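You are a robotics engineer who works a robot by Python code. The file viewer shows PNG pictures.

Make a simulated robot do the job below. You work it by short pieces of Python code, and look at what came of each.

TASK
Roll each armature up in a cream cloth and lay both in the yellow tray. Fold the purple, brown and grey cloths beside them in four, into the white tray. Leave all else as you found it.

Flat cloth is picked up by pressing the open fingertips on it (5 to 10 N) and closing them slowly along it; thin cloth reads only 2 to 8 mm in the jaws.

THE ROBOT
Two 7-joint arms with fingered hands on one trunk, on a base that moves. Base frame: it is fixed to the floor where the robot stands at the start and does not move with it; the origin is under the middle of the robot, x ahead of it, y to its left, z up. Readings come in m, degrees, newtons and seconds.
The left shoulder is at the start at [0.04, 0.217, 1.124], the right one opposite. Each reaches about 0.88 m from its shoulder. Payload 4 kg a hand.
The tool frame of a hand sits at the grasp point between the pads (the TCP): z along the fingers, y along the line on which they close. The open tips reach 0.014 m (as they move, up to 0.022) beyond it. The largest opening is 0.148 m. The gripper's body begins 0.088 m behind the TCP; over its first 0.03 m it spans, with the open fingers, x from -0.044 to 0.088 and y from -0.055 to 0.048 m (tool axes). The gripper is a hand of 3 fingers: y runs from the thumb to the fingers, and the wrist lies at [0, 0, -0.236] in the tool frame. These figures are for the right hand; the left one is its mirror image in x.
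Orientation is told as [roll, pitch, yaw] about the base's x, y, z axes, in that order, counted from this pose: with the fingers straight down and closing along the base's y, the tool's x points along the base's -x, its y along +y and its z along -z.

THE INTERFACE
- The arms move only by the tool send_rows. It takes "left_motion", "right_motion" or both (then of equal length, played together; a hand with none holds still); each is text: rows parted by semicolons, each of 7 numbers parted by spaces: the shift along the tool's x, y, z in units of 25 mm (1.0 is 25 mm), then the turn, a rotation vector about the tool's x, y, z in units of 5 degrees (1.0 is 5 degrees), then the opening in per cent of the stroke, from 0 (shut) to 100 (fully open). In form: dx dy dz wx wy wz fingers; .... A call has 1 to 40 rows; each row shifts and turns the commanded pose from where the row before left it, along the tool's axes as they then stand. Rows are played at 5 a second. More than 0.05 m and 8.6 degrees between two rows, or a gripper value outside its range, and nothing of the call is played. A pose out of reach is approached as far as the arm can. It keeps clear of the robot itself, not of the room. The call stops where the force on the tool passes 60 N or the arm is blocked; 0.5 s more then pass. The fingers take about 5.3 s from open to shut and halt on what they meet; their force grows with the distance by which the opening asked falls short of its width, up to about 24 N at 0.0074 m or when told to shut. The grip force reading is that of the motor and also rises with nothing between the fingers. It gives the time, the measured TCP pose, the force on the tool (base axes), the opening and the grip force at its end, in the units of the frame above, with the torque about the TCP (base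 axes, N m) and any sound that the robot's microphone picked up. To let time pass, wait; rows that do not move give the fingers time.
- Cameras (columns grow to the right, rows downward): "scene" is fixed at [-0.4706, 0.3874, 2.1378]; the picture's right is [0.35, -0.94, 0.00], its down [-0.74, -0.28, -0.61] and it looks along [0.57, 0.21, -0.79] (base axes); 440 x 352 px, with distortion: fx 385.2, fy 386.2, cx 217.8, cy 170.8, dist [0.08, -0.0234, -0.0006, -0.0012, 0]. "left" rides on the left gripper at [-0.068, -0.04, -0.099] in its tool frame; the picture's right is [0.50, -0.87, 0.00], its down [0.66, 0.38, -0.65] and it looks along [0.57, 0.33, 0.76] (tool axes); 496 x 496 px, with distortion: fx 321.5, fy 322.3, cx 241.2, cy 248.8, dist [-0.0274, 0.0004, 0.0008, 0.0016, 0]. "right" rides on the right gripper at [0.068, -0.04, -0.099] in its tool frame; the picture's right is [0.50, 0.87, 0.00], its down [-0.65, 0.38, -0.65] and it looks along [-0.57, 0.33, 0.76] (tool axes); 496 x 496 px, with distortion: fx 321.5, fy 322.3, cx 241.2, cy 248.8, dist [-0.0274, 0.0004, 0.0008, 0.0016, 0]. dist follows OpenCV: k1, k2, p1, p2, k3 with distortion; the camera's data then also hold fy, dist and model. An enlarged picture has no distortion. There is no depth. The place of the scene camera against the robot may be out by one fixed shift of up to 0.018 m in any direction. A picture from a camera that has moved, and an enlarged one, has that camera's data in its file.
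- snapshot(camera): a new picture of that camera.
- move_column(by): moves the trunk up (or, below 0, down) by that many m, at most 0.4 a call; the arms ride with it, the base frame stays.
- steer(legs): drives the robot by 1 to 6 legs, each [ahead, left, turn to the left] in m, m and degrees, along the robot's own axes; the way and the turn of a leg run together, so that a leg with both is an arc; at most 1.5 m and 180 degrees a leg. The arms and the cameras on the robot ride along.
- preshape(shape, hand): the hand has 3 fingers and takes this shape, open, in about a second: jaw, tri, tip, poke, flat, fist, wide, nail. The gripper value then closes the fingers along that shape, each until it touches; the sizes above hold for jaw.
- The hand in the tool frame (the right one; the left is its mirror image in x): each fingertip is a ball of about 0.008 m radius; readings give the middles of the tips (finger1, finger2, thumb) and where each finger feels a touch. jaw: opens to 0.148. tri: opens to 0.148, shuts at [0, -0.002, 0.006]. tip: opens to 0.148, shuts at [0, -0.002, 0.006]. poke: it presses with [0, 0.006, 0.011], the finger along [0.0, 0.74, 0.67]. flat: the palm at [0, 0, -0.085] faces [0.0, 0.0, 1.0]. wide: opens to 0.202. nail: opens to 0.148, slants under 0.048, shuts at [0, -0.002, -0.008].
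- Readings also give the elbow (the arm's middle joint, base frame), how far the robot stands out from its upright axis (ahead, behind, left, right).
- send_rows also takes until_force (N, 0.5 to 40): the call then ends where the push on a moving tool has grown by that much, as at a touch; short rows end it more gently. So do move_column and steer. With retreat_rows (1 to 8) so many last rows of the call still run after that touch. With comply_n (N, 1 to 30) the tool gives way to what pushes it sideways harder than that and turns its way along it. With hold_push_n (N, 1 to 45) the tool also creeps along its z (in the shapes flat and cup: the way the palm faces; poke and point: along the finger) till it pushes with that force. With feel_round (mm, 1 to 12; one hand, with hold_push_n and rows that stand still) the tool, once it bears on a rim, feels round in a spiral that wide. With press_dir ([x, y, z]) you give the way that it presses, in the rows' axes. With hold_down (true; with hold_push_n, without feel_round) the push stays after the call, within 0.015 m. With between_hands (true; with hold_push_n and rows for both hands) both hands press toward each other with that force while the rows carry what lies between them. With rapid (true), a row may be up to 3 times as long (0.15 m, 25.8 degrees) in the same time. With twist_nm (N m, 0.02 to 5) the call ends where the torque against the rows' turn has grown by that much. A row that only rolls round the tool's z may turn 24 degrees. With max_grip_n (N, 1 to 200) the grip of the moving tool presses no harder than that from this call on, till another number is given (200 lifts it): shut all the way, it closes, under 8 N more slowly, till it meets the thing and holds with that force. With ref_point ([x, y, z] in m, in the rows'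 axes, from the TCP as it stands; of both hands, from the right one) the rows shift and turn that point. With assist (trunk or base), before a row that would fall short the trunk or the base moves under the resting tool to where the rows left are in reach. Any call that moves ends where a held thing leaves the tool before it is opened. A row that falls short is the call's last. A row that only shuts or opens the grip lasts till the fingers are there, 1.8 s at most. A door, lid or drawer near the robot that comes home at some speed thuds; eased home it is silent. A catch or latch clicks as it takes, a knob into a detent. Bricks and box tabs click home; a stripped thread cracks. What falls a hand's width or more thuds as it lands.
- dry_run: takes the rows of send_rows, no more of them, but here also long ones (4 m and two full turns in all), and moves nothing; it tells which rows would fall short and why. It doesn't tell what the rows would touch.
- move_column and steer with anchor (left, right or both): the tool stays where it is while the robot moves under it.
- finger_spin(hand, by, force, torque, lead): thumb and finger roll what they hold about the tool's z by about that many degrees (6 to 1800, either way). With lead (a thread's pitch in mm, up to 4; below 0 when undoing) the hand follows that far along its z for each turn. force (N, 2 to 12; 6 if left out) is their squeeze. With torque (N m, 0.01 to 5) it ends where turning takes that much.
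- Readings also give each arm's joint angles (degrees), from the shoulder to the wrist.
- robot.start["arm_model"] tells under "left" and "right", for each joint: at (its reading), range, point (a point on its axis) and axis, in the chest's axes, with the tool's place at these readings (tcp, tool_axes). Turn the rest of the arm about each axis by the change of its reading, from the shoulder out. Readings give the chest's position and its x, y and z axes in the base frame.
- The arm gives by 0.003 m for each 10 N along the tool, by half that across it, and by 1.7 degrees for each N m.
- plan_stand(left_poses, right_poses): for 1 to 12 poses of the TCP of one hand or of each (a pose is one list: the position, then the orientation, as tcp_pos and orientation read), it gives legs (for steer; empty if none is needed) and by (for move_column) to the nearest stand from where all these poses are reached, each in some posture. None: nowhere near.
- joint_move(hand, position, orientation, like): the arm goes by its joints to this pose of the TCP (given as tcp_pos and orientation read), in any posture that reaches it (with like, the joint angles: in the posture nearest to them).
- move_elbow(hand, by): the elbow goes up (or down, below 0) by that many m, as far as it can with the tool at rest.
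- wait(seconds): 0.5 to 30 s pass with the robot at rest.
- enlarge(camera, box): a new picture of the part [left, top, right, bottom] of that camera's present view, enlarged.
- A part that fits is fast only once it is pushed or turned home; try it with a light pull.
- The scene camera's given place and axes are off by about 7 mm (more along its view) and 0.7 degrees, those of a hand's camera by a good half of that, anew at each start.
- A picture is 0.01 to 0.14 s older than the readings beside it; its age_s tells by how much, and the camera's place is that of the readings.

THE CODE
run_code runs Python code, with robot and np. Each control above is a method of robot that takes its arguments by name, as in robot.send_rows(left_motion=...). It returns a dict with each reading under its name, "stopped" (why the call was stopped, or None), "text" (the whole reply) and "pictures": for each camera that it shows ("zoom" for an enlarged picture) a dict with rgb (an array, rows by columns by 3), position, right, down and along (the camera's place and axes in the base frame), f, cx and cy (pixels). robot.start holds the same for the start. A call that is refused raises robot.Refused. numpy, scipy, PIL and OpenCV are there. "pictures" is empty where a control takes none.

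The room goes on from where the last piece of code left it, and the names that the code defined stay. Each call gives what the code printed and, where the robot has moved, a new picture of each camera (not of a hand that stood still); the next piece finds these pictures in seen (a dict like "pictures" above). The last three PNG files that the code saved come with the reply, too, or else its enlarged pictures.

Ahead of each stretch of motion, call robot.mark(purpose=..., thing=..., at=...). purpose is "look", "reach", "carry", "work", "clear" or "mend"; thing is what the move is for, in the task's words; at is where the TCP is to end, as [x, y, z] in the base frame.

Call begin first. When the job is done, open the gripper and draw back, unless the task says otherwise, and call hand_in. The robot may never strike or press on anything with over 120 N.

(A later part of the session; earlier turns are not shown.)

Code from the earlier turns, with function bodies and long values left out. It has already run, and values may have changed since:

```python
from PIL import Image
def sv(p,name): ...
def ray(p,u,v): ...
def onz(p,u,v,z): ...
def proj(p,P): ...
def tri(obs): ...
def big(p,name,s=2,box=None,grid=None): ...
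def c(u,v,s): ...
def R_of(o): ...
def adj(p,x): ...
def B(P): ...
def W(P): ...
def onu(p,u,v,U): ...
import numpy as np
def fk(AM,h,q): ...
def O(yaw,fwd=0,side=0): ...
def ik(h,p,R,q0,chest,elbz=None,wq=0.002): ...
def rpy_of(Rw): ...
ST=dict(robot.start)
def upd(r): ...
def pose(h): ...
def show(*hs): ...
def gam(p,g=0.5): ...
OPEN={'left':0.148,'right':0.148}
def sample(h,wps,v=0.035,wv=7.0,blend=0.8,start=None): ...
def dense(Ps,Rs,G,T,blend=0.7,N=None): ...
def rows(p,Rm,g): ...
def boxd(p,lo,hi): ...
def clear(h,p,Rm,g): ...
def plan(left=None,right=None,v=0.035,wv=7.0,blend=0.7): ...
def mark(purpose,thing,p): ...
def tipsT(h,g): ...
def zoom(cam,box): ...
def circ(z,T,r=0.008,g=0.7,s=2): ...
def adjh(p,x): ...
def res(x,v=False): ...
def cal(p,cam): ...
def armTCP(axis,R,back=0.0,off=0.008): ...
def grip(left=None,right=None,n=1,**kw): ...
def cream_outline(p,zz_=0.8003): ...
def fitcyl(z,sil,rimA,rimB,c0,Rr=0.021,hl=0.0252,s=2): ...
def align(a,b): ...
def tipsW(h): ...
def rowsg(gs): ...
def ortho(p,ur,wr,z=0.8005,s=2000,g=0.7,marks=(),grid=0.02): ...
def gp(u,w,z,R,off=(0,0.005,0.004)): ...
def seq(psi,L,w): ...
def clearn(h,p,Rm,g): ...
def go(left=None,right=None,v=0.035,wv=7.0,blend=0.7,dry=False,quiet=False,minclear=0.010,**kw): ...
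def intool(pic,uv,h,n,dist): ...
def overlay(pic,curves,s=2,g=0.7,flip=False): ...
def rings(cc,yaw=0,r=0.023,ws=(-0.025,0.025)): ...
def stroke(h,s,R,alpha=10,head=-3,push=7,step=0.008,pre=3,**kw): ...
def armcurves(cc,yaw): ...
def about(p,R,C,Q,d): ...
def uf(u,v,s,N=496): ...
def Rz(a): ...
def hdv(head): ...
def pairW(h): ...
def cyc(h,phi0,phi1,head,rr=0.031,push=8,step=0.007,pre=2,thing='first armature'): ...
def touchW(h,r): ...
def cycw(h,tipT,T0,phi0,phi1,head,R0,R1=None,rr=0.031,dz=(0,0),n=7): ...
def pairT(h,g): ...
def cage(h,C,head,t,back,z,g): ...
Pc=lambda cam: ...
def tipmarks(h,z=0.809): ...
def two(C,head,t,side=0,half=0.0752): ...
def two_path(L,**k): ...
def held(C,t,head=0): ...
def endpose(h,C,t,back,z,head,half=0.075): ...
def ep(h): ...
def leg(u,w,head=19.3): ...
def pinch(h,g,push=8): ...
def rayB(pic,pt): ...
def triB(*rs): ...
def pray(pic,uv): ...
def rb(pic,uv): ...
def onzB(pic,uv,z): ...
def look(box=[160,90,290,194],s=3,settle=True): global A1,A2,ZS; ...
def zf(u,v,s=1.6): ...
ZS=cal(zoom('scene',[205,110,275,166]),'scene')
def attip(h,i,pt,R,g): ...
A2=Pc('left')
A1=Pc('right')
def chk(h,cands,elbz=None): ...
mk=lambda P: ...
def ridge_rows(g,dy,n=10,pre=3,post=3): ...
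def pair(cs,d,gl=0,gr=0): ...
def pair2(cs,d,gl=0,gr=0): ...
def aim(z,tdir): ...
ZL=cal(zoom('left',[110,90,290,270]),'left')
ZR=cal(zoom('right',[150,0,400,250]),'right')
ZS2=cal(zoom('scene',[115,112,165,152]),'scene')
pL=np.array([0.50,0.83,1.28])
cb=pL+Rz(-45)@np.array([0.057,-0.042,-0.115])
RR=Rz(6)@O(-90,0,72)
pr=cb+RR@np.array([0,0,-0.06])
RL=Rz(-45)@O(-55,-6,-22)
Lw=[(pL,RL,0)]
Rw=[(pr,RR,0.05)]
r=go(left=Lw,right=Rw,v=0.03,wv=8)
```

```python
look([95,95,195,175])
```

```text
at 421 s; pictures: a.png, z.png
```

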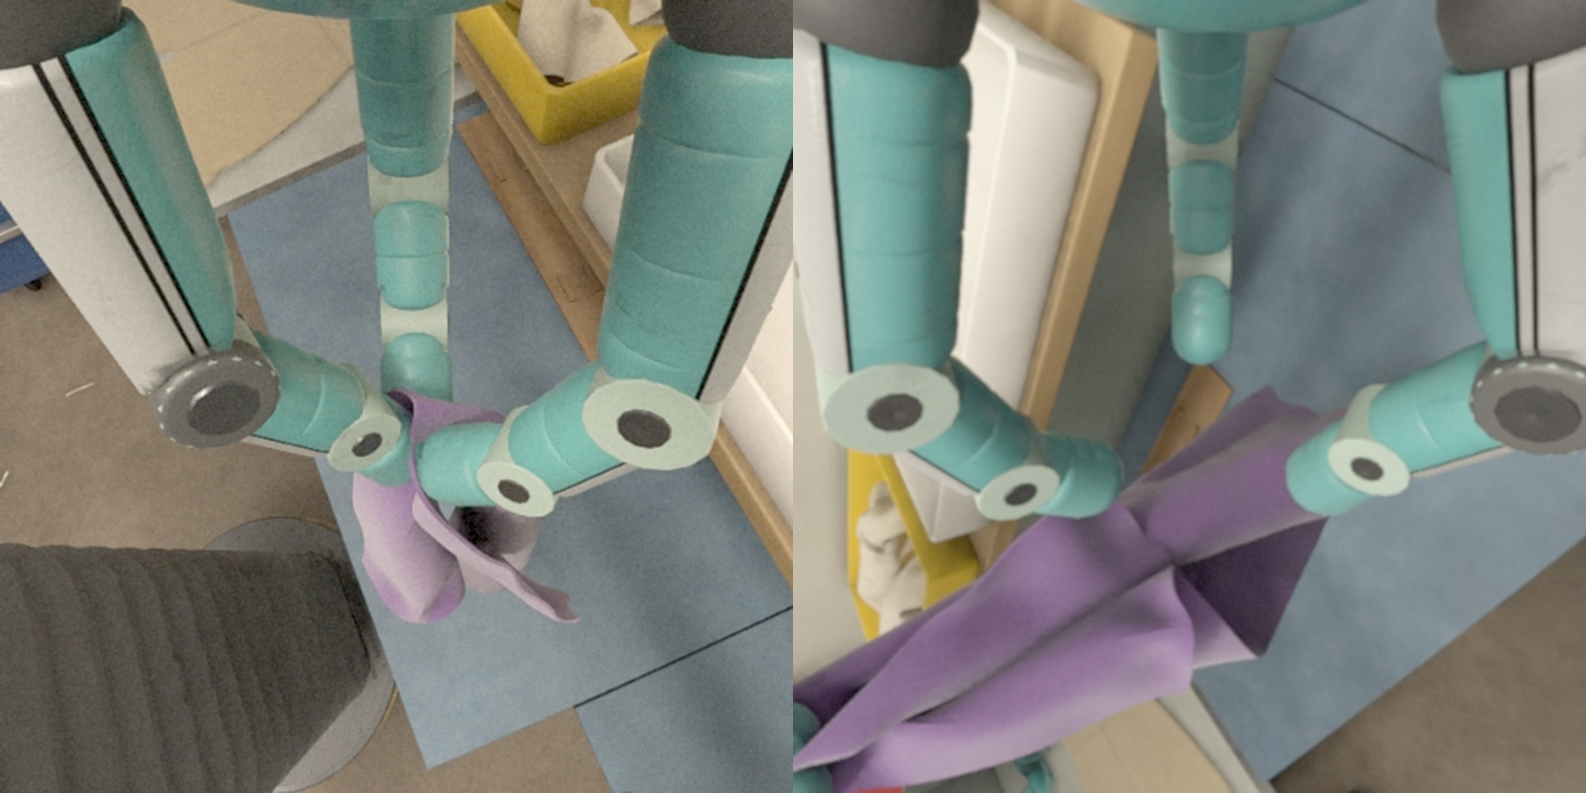

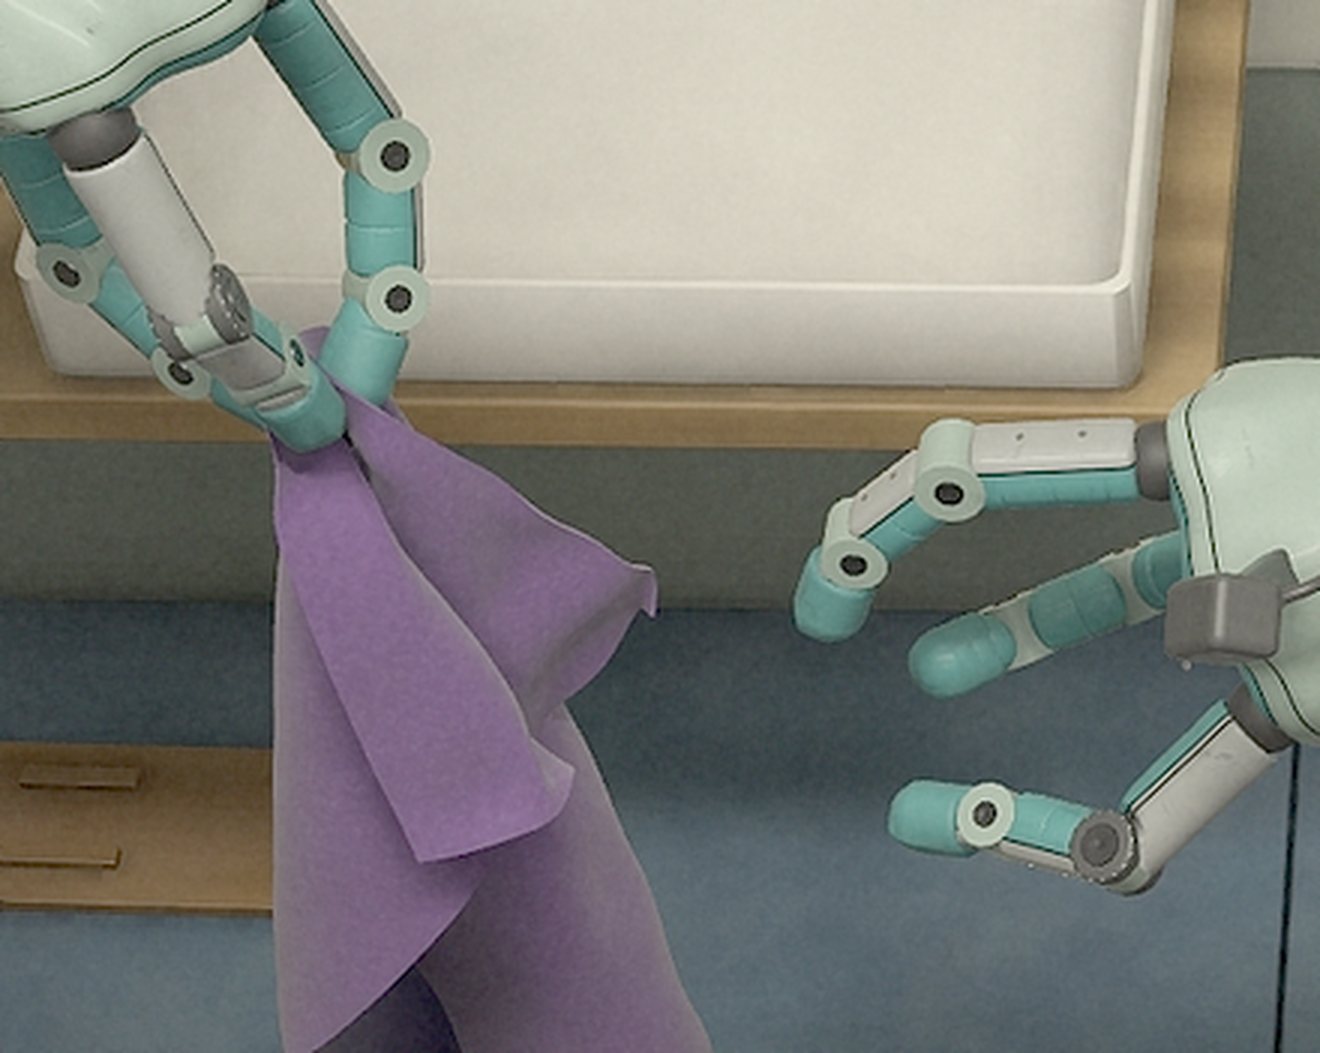

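```python
print([ (k,v) for k,v in r.items() if 'reach' in k or 'stop' in k or 'short' in k or 'command' in k]); print(r['text'][-500:])
cb,e=triB(rb(A2,uf(579,619,1.6)),rb(ZS,c(655,615,3))); print(cb,e, (496-proj(A1,W(cb[None]))[0])*1.6+[793,0])
print(triB(rb(A2,uf(565,621,1.6)),rb(ZS,c(652,568,3))))
print(triB(rb(A2,uf(510,570,1.6)),rb(ZS,c(560,523,3))))
Image.fromarray(ortho(A2,(0.46,0.60),(0.72,0.86),z=cb[2]+0.01,s=5000,g=0.6,grid=0.01)).save('o.png')
```

```text
[('stopped', None), ('left hand out of reach, approached as far as the arm can', 'row 13 (row 13: joint 5 at its end (1 is at the shoulder); short by 0.003 m and 3.0 degrees)'), ('stops so far', 1)]
right_joint angles: [75.8, 55.6, -74.7, 104.2, 153.2, -63.6, 23.1]
right_elbow: [0.19, 0.375, 1.266]
left joints allow a turn about the tool's z of: [300.0, -60.0]
right joints allow a turn about the tool's z of: [160.0, -270.0]
trunk travel left (down, up): [-0.484, 0.022]
robot x, y, heading: [-0.227, 0.7607, 19.3]
stands out: [0.6, 0.28, 0.39, 0.58]
chest position: [-0.2212, 0.7603, 1.3137]
chest axes: [[0.942, 0.3356, -0.0051], [-0.3356, 0.942, 0.0009], [0.0051, 0.0009, 1.0]]
stops so far: 1
[0.5453 0.757  1.1657] [0.0018, 0.0018] [1104.9752  472.7703]
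(array([0.5401, 0.7579, 1.1863]), [0.0024, 0.0024])
(array([0.5296, 0.7791, 1.2129]), [0.0058, 0.0058])
at 421 s; pictures: o.png
```

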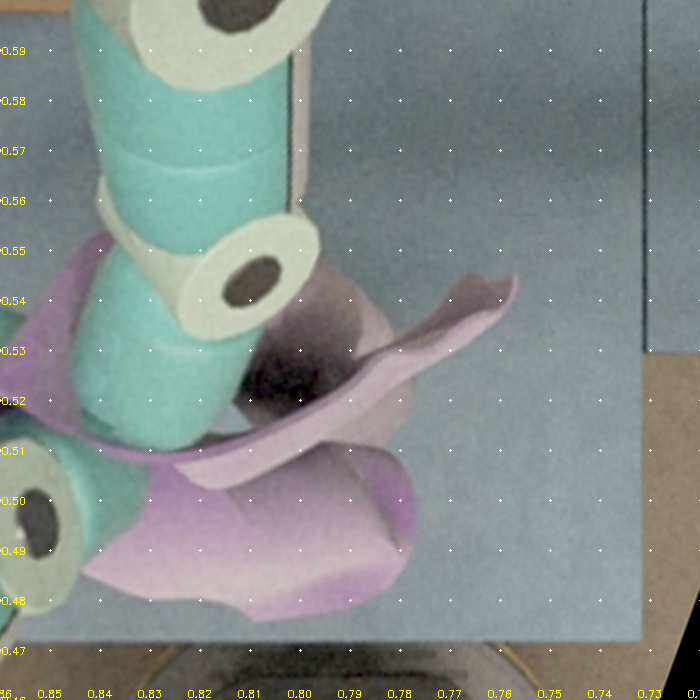

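```python
RR=Rz(11)@O(-90,0,72); pt=np.array([0.538,0.776,1.174])
tc=pt-RR@np.array([0,-0.004,0.006])
Rw=[(tc+RR@np.array([0,0.006,-0.045]),RR,0.038),(tc,RR,0.036,4)]
D=go(right=Rw,dry=True,v=0.02)
mark('reach','purple cloth',tc)
r=go(right=Rw,v=0.02); show('right'); print(tipsW('right'))
look([95,95,195,175],settle=False)
```

```text
right 10 rows shelf 0.024 body-table 0.357 tips-table 0.345
every row is in reach
right fingertips at the last pose, as now bent (base frame): [[0.263, 0.927, 1.2], [0.272, 0.912, 1.148], [0.226, 0.896, 1.175]]
right 10 rows shelf 0.024 body-table 0.357 tips-table 0.345
t 423.7 stopped None base [0.0372 0.793 ] 19.3 chest z 1.3136
right [0.5416 0.7712 1.1766] rpy [  0.7  72.1 -78.1] F [ 0.2 -0.5 -0.6] w 0.0365 g 0.0 q [ 66.  37. -61.  89. 153. -75.  46.] elb [0.37 0.38 1.2 ]
[[0.552  0.7866 1.1966]
 [0.5553 0.7721 1.1524]
 [0.5157 0.7718 1.1747]]
at 424 s; pictures: scene, right, a.png, z.png
```

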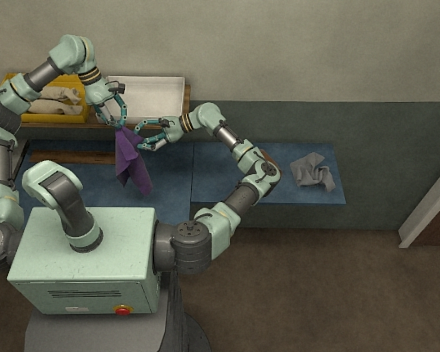

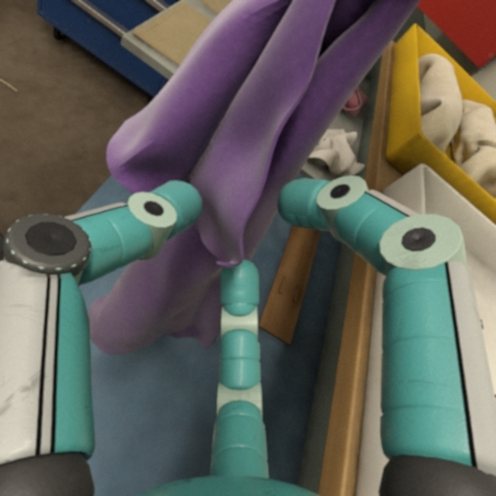

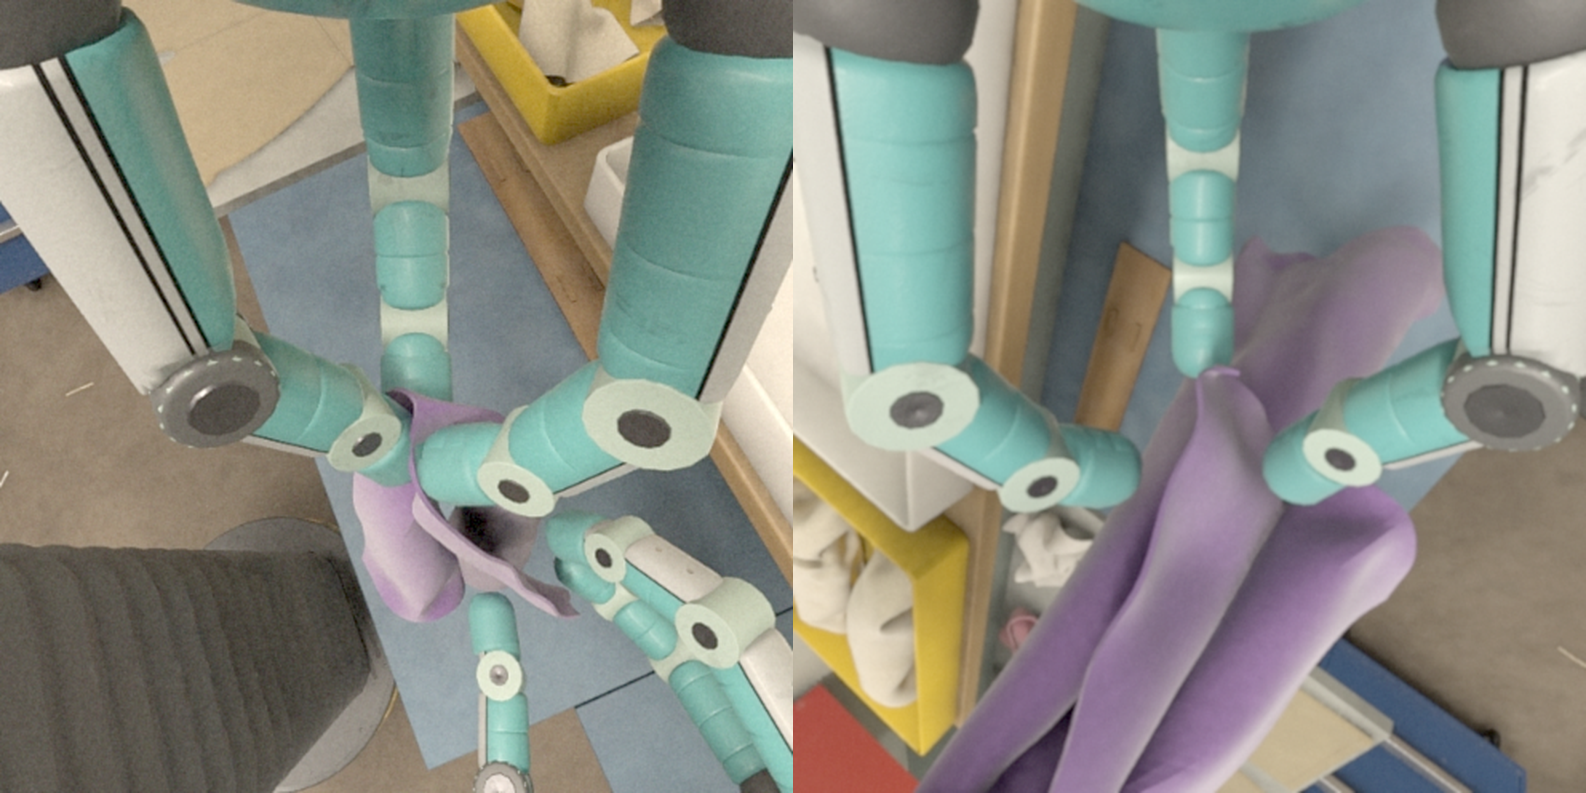

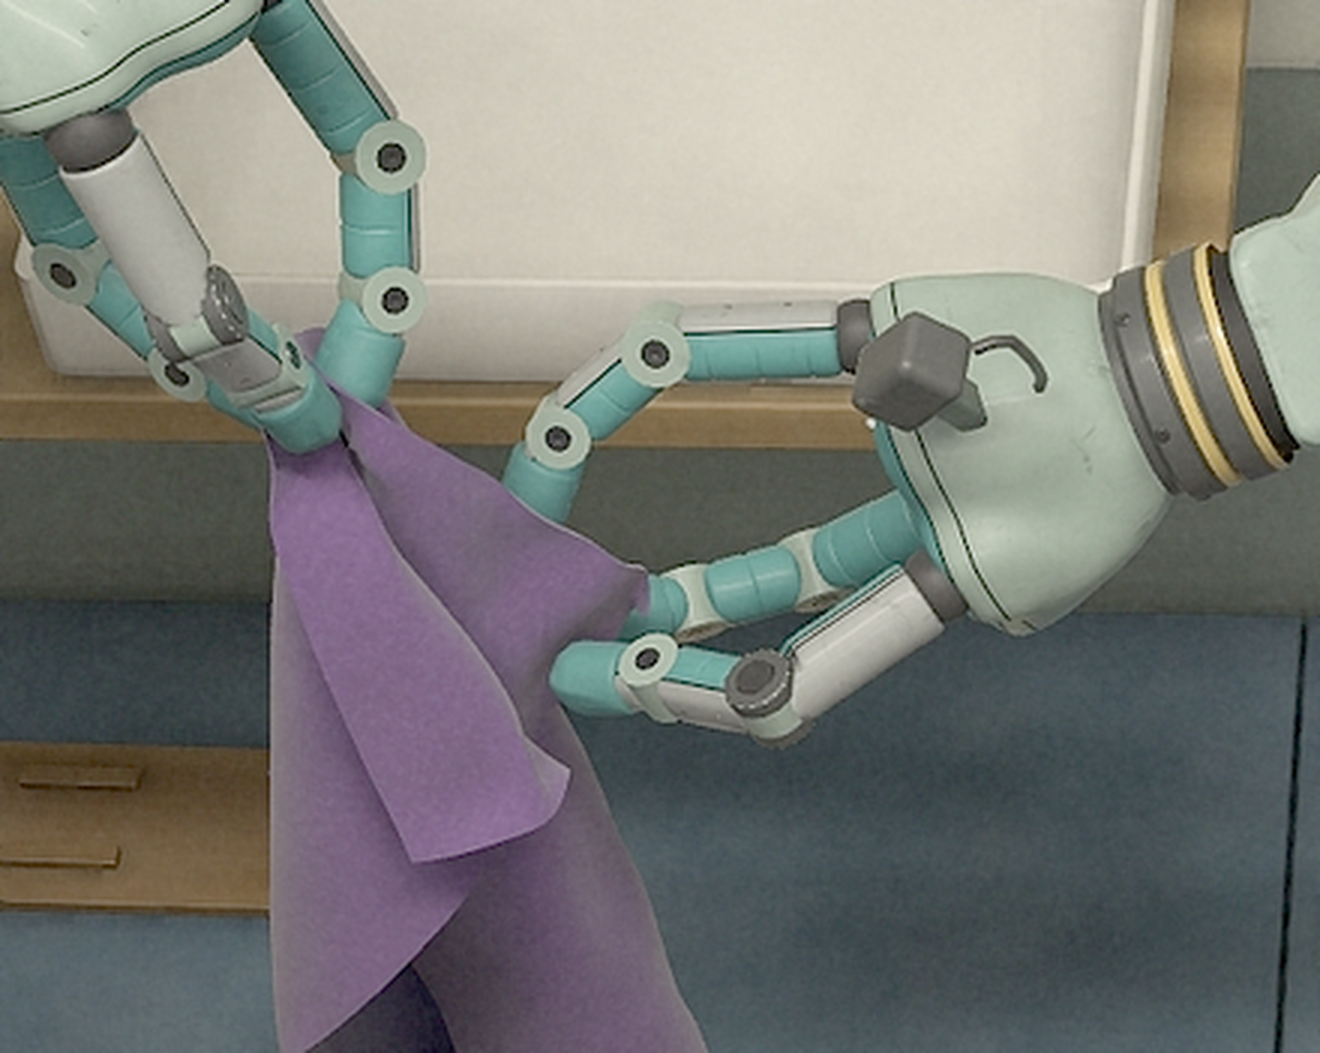

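```python
mark('work','purple cloth',tc)
rw=';'.join(['0 %.4f %.4f 0 0 0 0'%(-0.004/0.025/4,0.002/0.025/4)]*4+['0 0 0 0 0 0 0']*4)
r=upd(robot.send_rows(right_motion=rw)); OPEN['right']=0
show('right'); print(ST['right_fingertips'])
ZR=cal(zoom('right',[150,130,350,330]),'right'); Image.fromarray(overlay(ZR,[],1.6,0.6,True)).save('a.png')
```

```text
t 425.9 stopped None base [0.0371 0.793 ] 19.3 chest z 1.3136
right [0.5376 0.7721 1.1763] rpy [  0.7  72.1 -78.1] F [0.  0.1 0.4] w 0.0 g 24.0 q [ 65.  37. -60.  90. 152. -74.  46.] elb [0.36 0.38 1.2 ]
[[0.0061, 0.004, 0.0073], [-0.0045, 0.0057, 0.0084], [0.0004, -0.0102, 0.0079]]
at 426 s; pictures: scene, right, a.png
```

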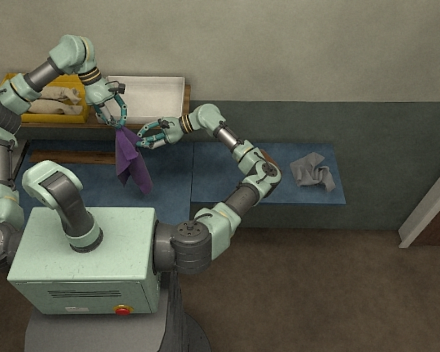

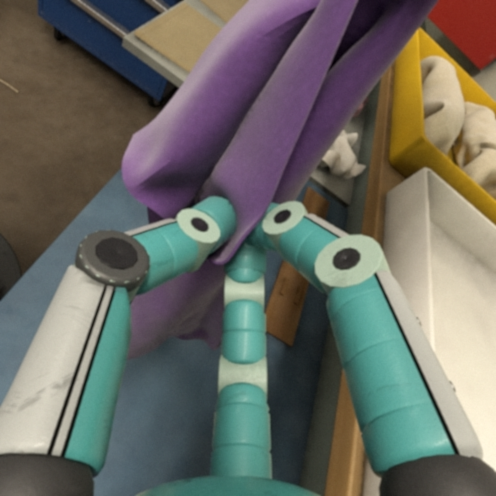

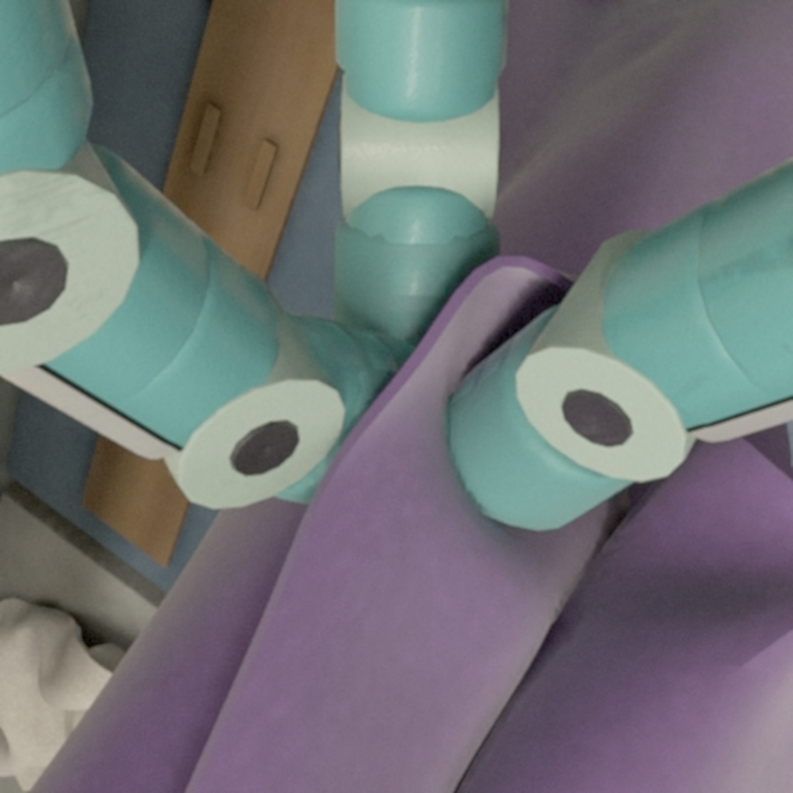

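```python
pl,Rl=pose('left')
Rw=[((0.535,0.725,1.24),O(-88,0,60),0),((0.53,0.725,1.32),O(-90,10,45),0),(None,None,0,4),((0.53,0.72,1.34),O(-90,12,40),0),(None,None,0)]
Lw=[((0.515,0.828,1.27),O(-78,-8,-22),0),((0.51,0.826,1.265),O(-78,-2,-28),0),(None,None,0.035,4),((0.50,0.90,1.29),O(-85,5,-42),0.045),((0.49,0.93,1.09),Rz(10)@O(-90,0,-72),0.045)]
D=go(left=Lw,right=Rw,dry=True,v=0.03); print(np.linalg.norm(D['left'][0]-D['right'][0],axis=1).round(3))
```

```text
left 21 rows shelf 0.113 body-table 0.271 tips-table 0.256
right 21 rows shelf 0.034 body-table 0.357 tips-table 0.360
every row is in reach
left fingertips at the last pose, as now bent (base frame): [[0.165, 1.035, 1.098], [0.164, 1.042, 1.082], [0.158, 1.034, 1.088]]
right fingertips at the last pose, as now bent (base frame): [[0.264, 0.864, 1.338], [0.27, 0.859, 1.332], [0.254, 0.858, 1.333]]
[0.115 0.112 0.105 0.103 0.104 0.104 0.11  0.116 0.117 0.117 0.119 0.133
 0.158 0.182 0.201 0.218 0.237 0.259 0.282 0.305 0.323 0.329]
at 428 s; pictures: scene
```

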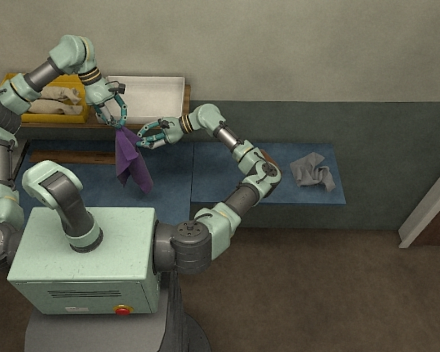

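```python
mark('mend','purple cloth',(0.53,0.72,1.34))
r=go(left=Lw,right=Rw,v=0.03); show(); print(ST['right_fingertips']); print([k for k in r if 'reach' in k])
```

```text
left 21 rows shelf 0.113 body-table 0.271 tips-table 0.256
right 21 rows shelf 0.034 body-table 0.357 tips-table 0.360
t 434.1 stopped None base [0.0371 0.793 ] 19.3 chest z 1.3136
left [0.4908 0.9291 1.0902] rpy [  0.7 -72.2 -80.6] F [ 0.4 -0.4  2.8] w 0.0445 g 0.0 q [ 21.  39. -12. 110. 128. -83.  62.] elb [0.2  1.24 1.06]
right [0.5298 0.7205 1.3398] rpy [ 11.8  39.9 -90.3] F [-0.9 -0.3 -1.3] w 0.0 g 23.8 q [107.  43. -75. 104. 137. -84.  96.] elb [0.35 0.35 1.41]
[[0.0042, 0.003, 0.0075], [-0.0037, 0.0067, 0.0083], [0.0002, -0.0084, 0.0069]]
[]
at 434 s; pictures: scene, right, left
```

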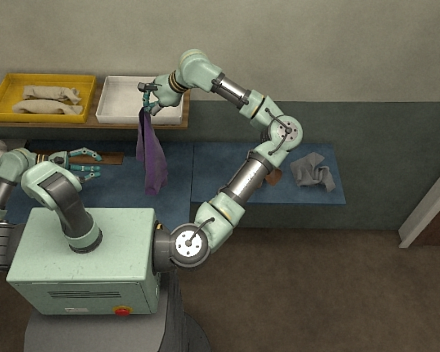

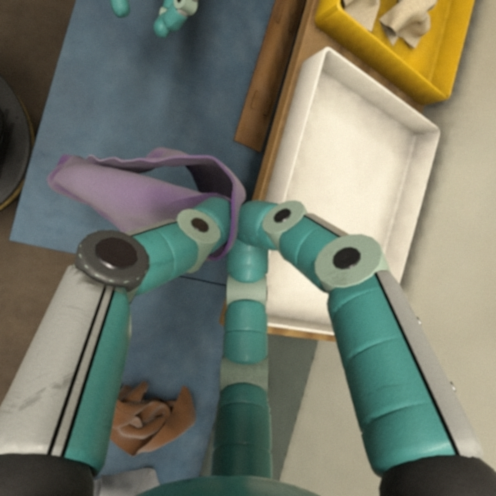

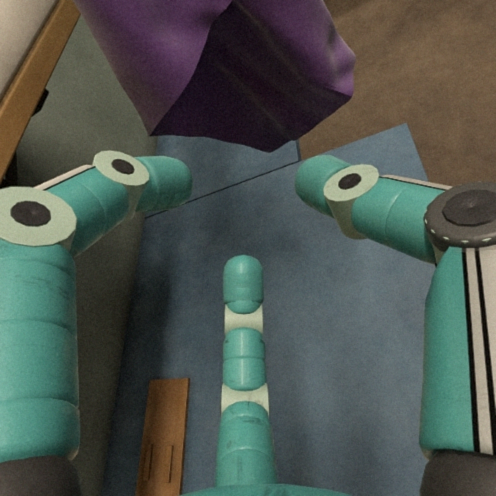

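```python
look([90,90,220,194])
```

```text
at 437 s; pictures: a.png, z.png
```

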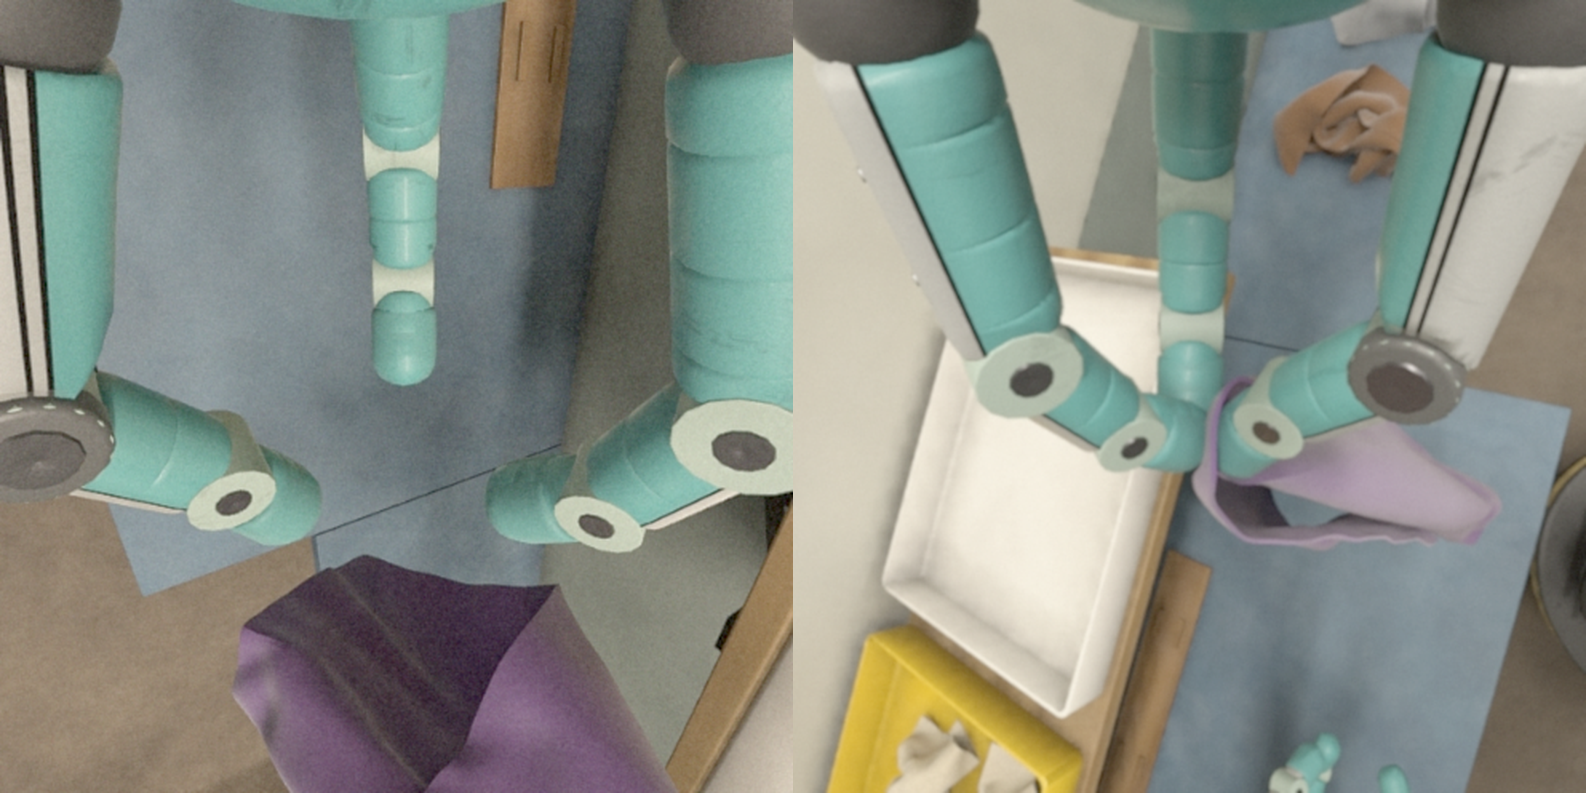

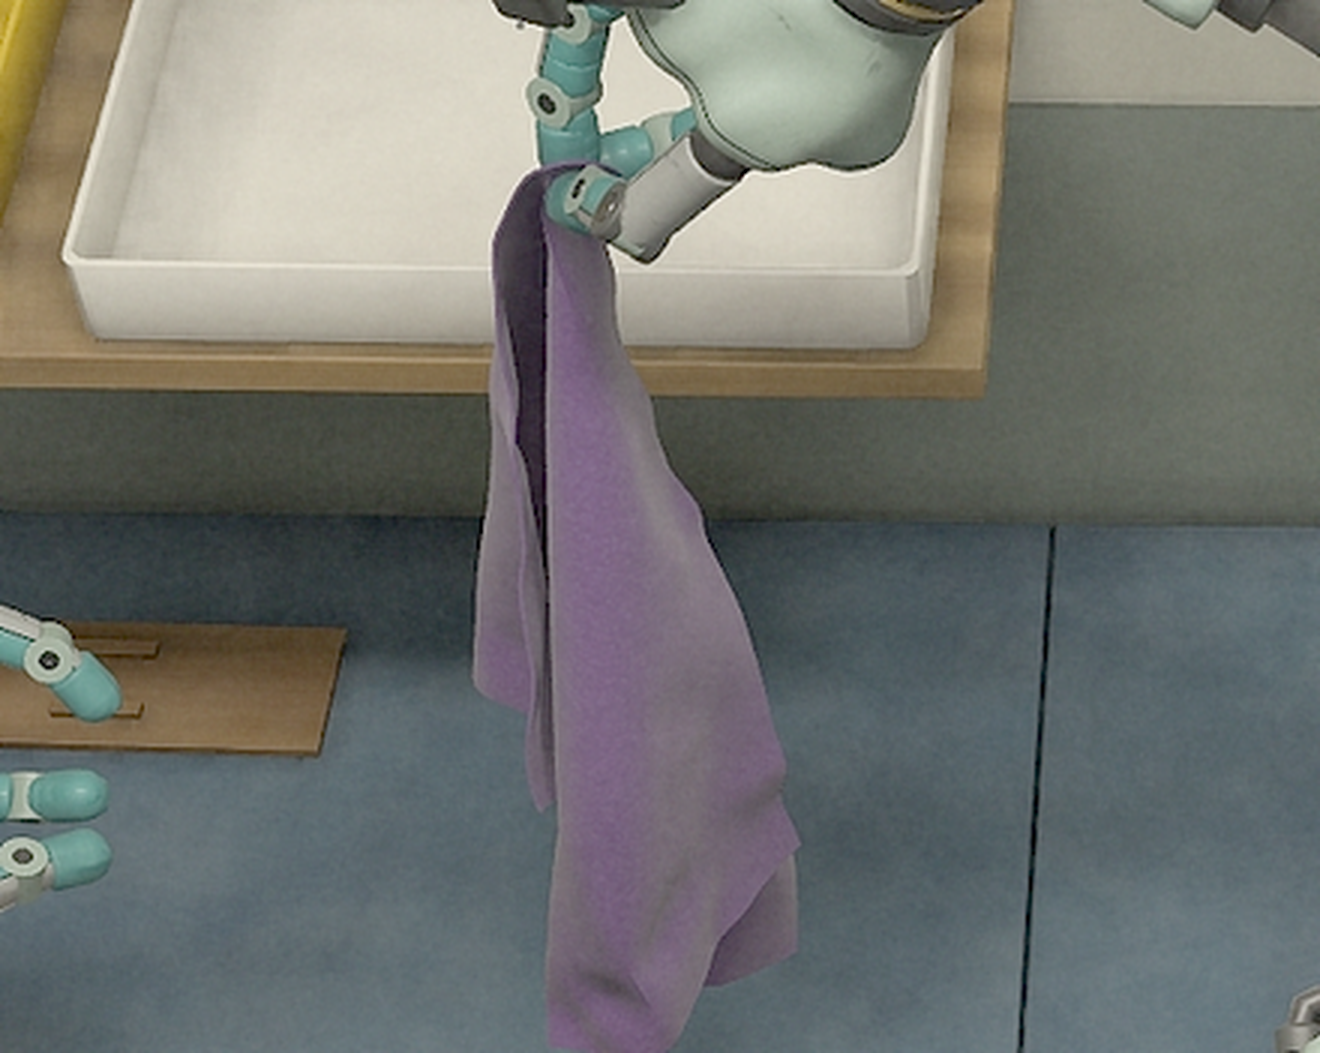

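```python
ZL=cal(zoom('left',[120,0,340,220]),'left'); ZR=cal(zoom('right',[30,80,260,310]),'right')
g=pose('right')[0]; o,d=rb(ZS,c(543,810,3))
for z in (1.04,1.06,1.08,1.10):
    x=o+d*(z-o[2])/d[2]; print(x,np.linalg.norm(x-g).round(3),(496-proj(A2,W(x[None]))[0]).round()*1.6,(496-proj(A1,W(x[None]))[0]).round()*1.6+[793,0])
print('far fold',triB(rb(ZS,c(475,685,3)),rb(A2,uf(555,587,1.6))))
Image.fromarray(np.hstack([overlay(ZL,[],1.6,0.5,False),ortho(ZR,(0.40,0.60),(0.64,0.84),z=1.07,s=3965,g=0.6,grid=0.01)[:793,:793]])).save('a.png')
ZS2=cal(zoom('scene',[125,140,175,180]),'scene'); Image.fromarray(overlay(ZS2,[],2.4,0.55)).save('z.png')
```

```text
[0.5207 0.777  1.04  ] 0.305 [411.2 632. ] [1373.8  526.4]
[0.5053 0.7722 1.06  ] 0.286 [403.2 689.6] [1393.   529.6]
[0.4899 0.7674 1.08  ] 0.267 [392.  756.8] [1415.4  534.4]
[0.4745 0.7627 1.1   ] 0.25 [380.8 836.8] [1439.4  539.2]
far fold (array([0.5701, 0.8055, 1.0648]), [0.0101, 0.0101])
at 438 s; pictures: a.png, z.png
```

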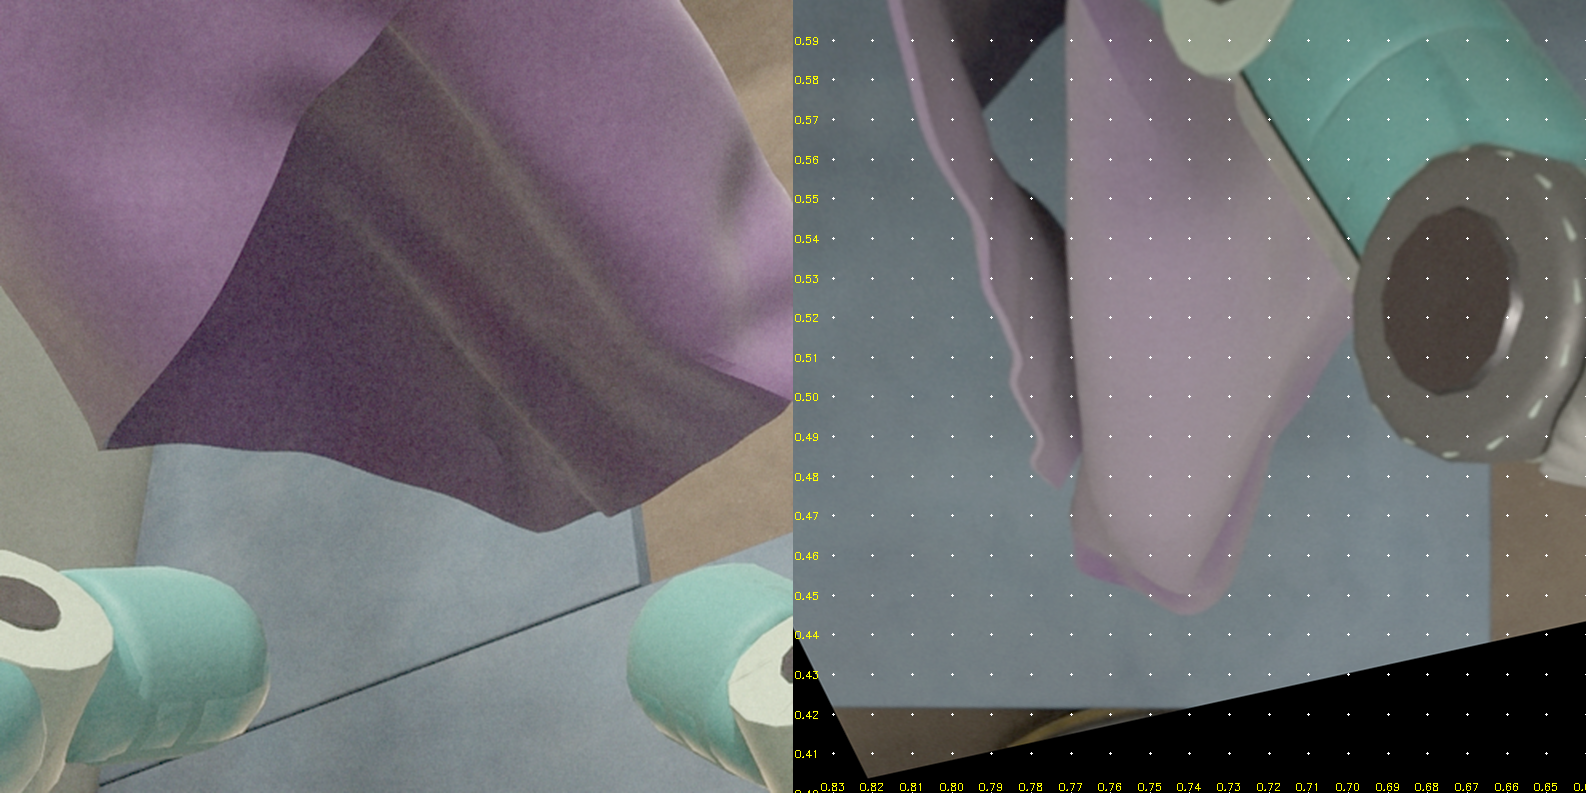

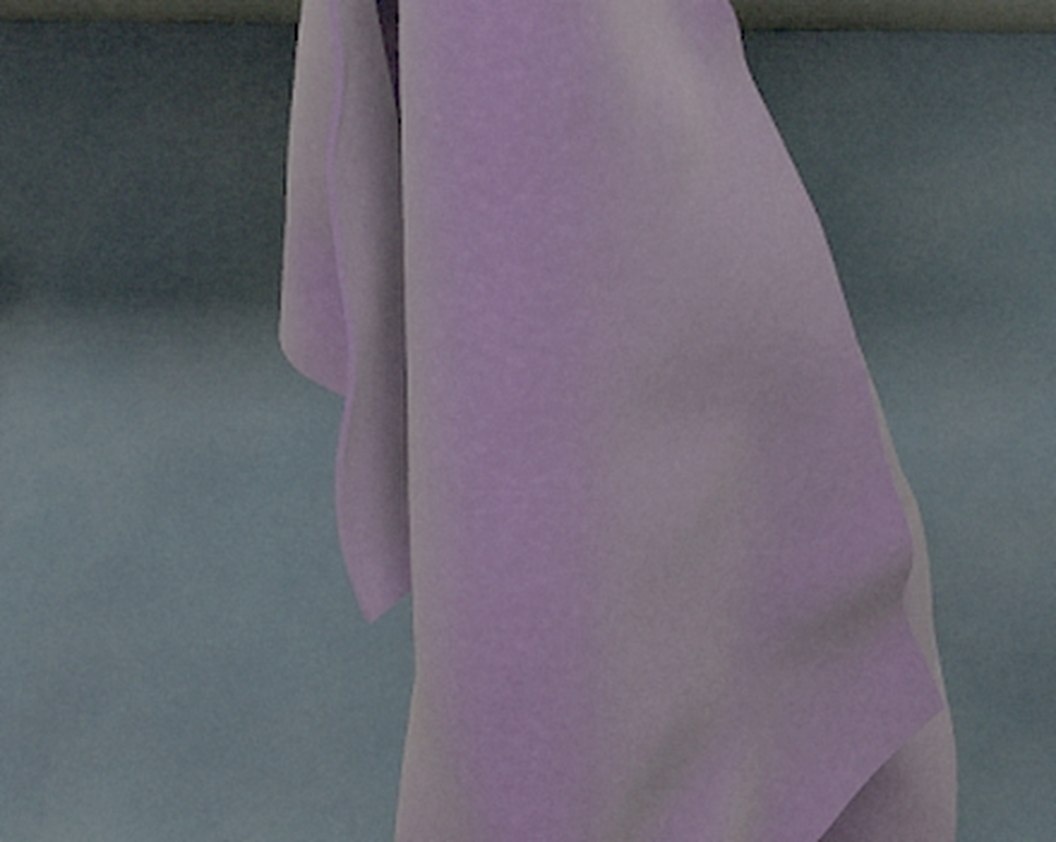

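```python
RL=Rz(36)@O(-90,0,-78); g=0.046
pl=attip('left',2,(0.447,0.80,1.107),RL,g)
D=go(left=[(pl,RL,g)],dry=True)
mark('reach','purple cloth',pl)
r=go(left=[(pl,RL,g)],v=0.025); show('left'); print(tipsW('left'))
A2=Pc('left'); ZL2=cal(zoom('left',[150,60,400,310]),'left'); ZS2=cal(zoom('scene',[125,140,175,180]),'scene')
cn=[(0.477,0.767,1.097)]
Image.fromarray(np.hstack([overlay(ZS2,[cn],2.26,0.6)[:793,:793],overlay(ZL2,[cn],1.6,0.6,True)])).save('a.png')
```

```text
left 6 rows shelf 0.117 body-table 0.271 tips-table 0.256
every row is in reach
left fingertips at the last pose, as now bent (base frame): [[0.188, 0.937, 1.132], [0.179, 0.944, 1.081], [0.158, 0.903, 1.107]]
left 7 rows shelf 0.117 body-table 0.271 tips-table 0.256
t 440.4 stopped None base [0.0371 0.793 ] 19.3 chest z 1.3139
left [0.4689 0.8222 1.1081] rpy [  0.4 -77.8 -54.6] F [2.  0.9 2.3] w 0.046 g 0.1 q [  8.  18. -14. 138.  72. -73.  95.] elb [0.15 1.11 0.97]
[[0.4873 0.8214 1.1337]
 [0.4819 0.832  1.0798]
 [0.4469 0.7987 1.1063]]
at 440 s; pictures: scene, left, a.png
```

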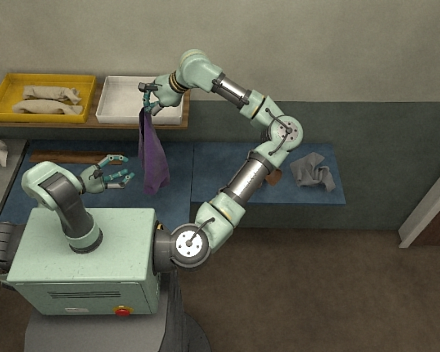

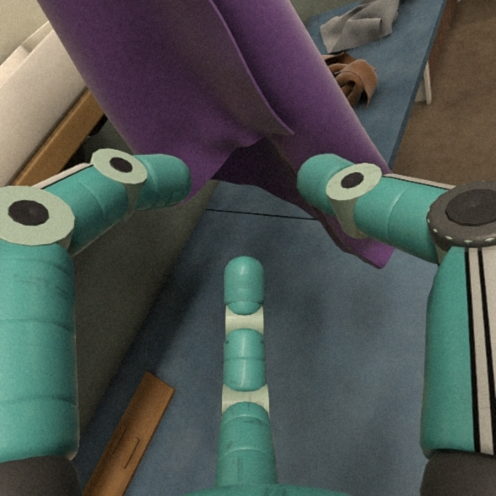

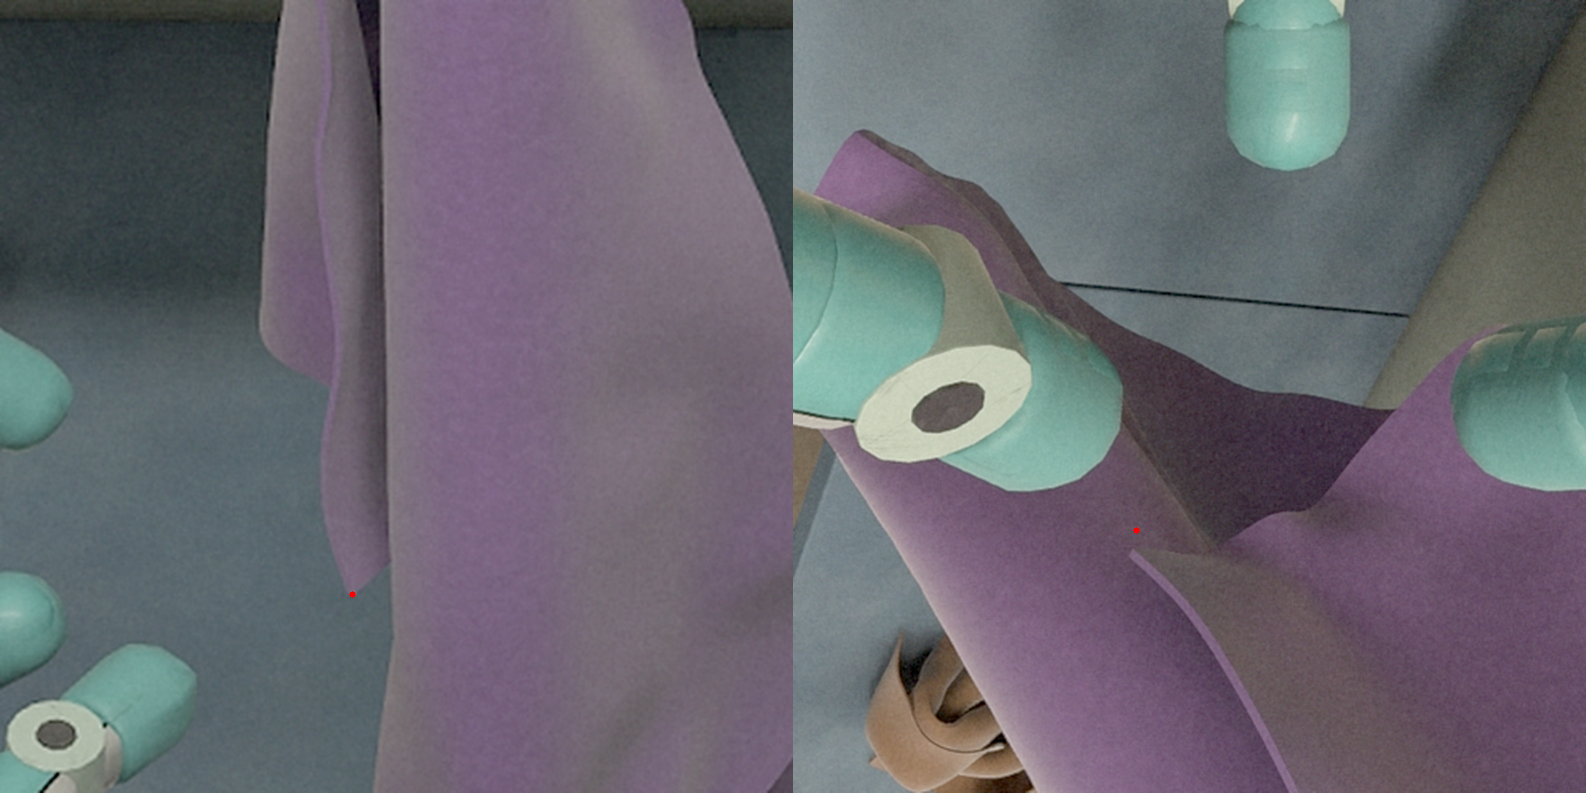

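```python
cn,e=triB(rb(ZS2,c(352,595,2.26)),rb(ZL2,zf(1131,551))); print(cn,e)
z=cn[2]+0.013
wp=[(attip('left',2,pt,RL,g),RL,g) for pt in [(cn[0]-0.018,cn[1]+0.006,z),(cn[0]-0.010,cn[1]-0.012,z),(cn[0]+0.012,cn[1]-0.019,z)]]
mark('reach','purple cloth',wp[-1][0])
r=go(left=wp,v=0.012,blend=0.5); show('left'); print(tipsW('left'))
ZL3=cal(zoom('left',[130,100,380,350]),'left'); ZR=cal(zoom('right',[30,80,260,310]),'right')
Image.fromarray(np.hstack([overlay(ZL3,[],1.6,0.6,True),overlay(ZR,[],1.6,0.6,True)])).save('a.png')
```

```text
[0.4748 0.7663 1.1   ] [0.0002, 0.0002]
left 8 rows shelf 0.146 body-table 0.278 tips-table 0.273
t 442.4 stopped None base [0.0371 0.793 ] 19.3 chest z 1.3134
left [0.5078 0.77   1.1141] rpy [ -1.  -78.1 -53.2] F [1.8 0.9 2.4] w 0.046 g 0.1 q [ 15.   9. -19. 130.  66. -76.  96.] elb [0.19 1.06 0.97]
[[0.5263 0.7694 1.1397]
 [0.5208 0.7796 1.0858]
 [0.4858 0.7465 1.1125]]
at 443 s; pictures: scene, left, a.png
```

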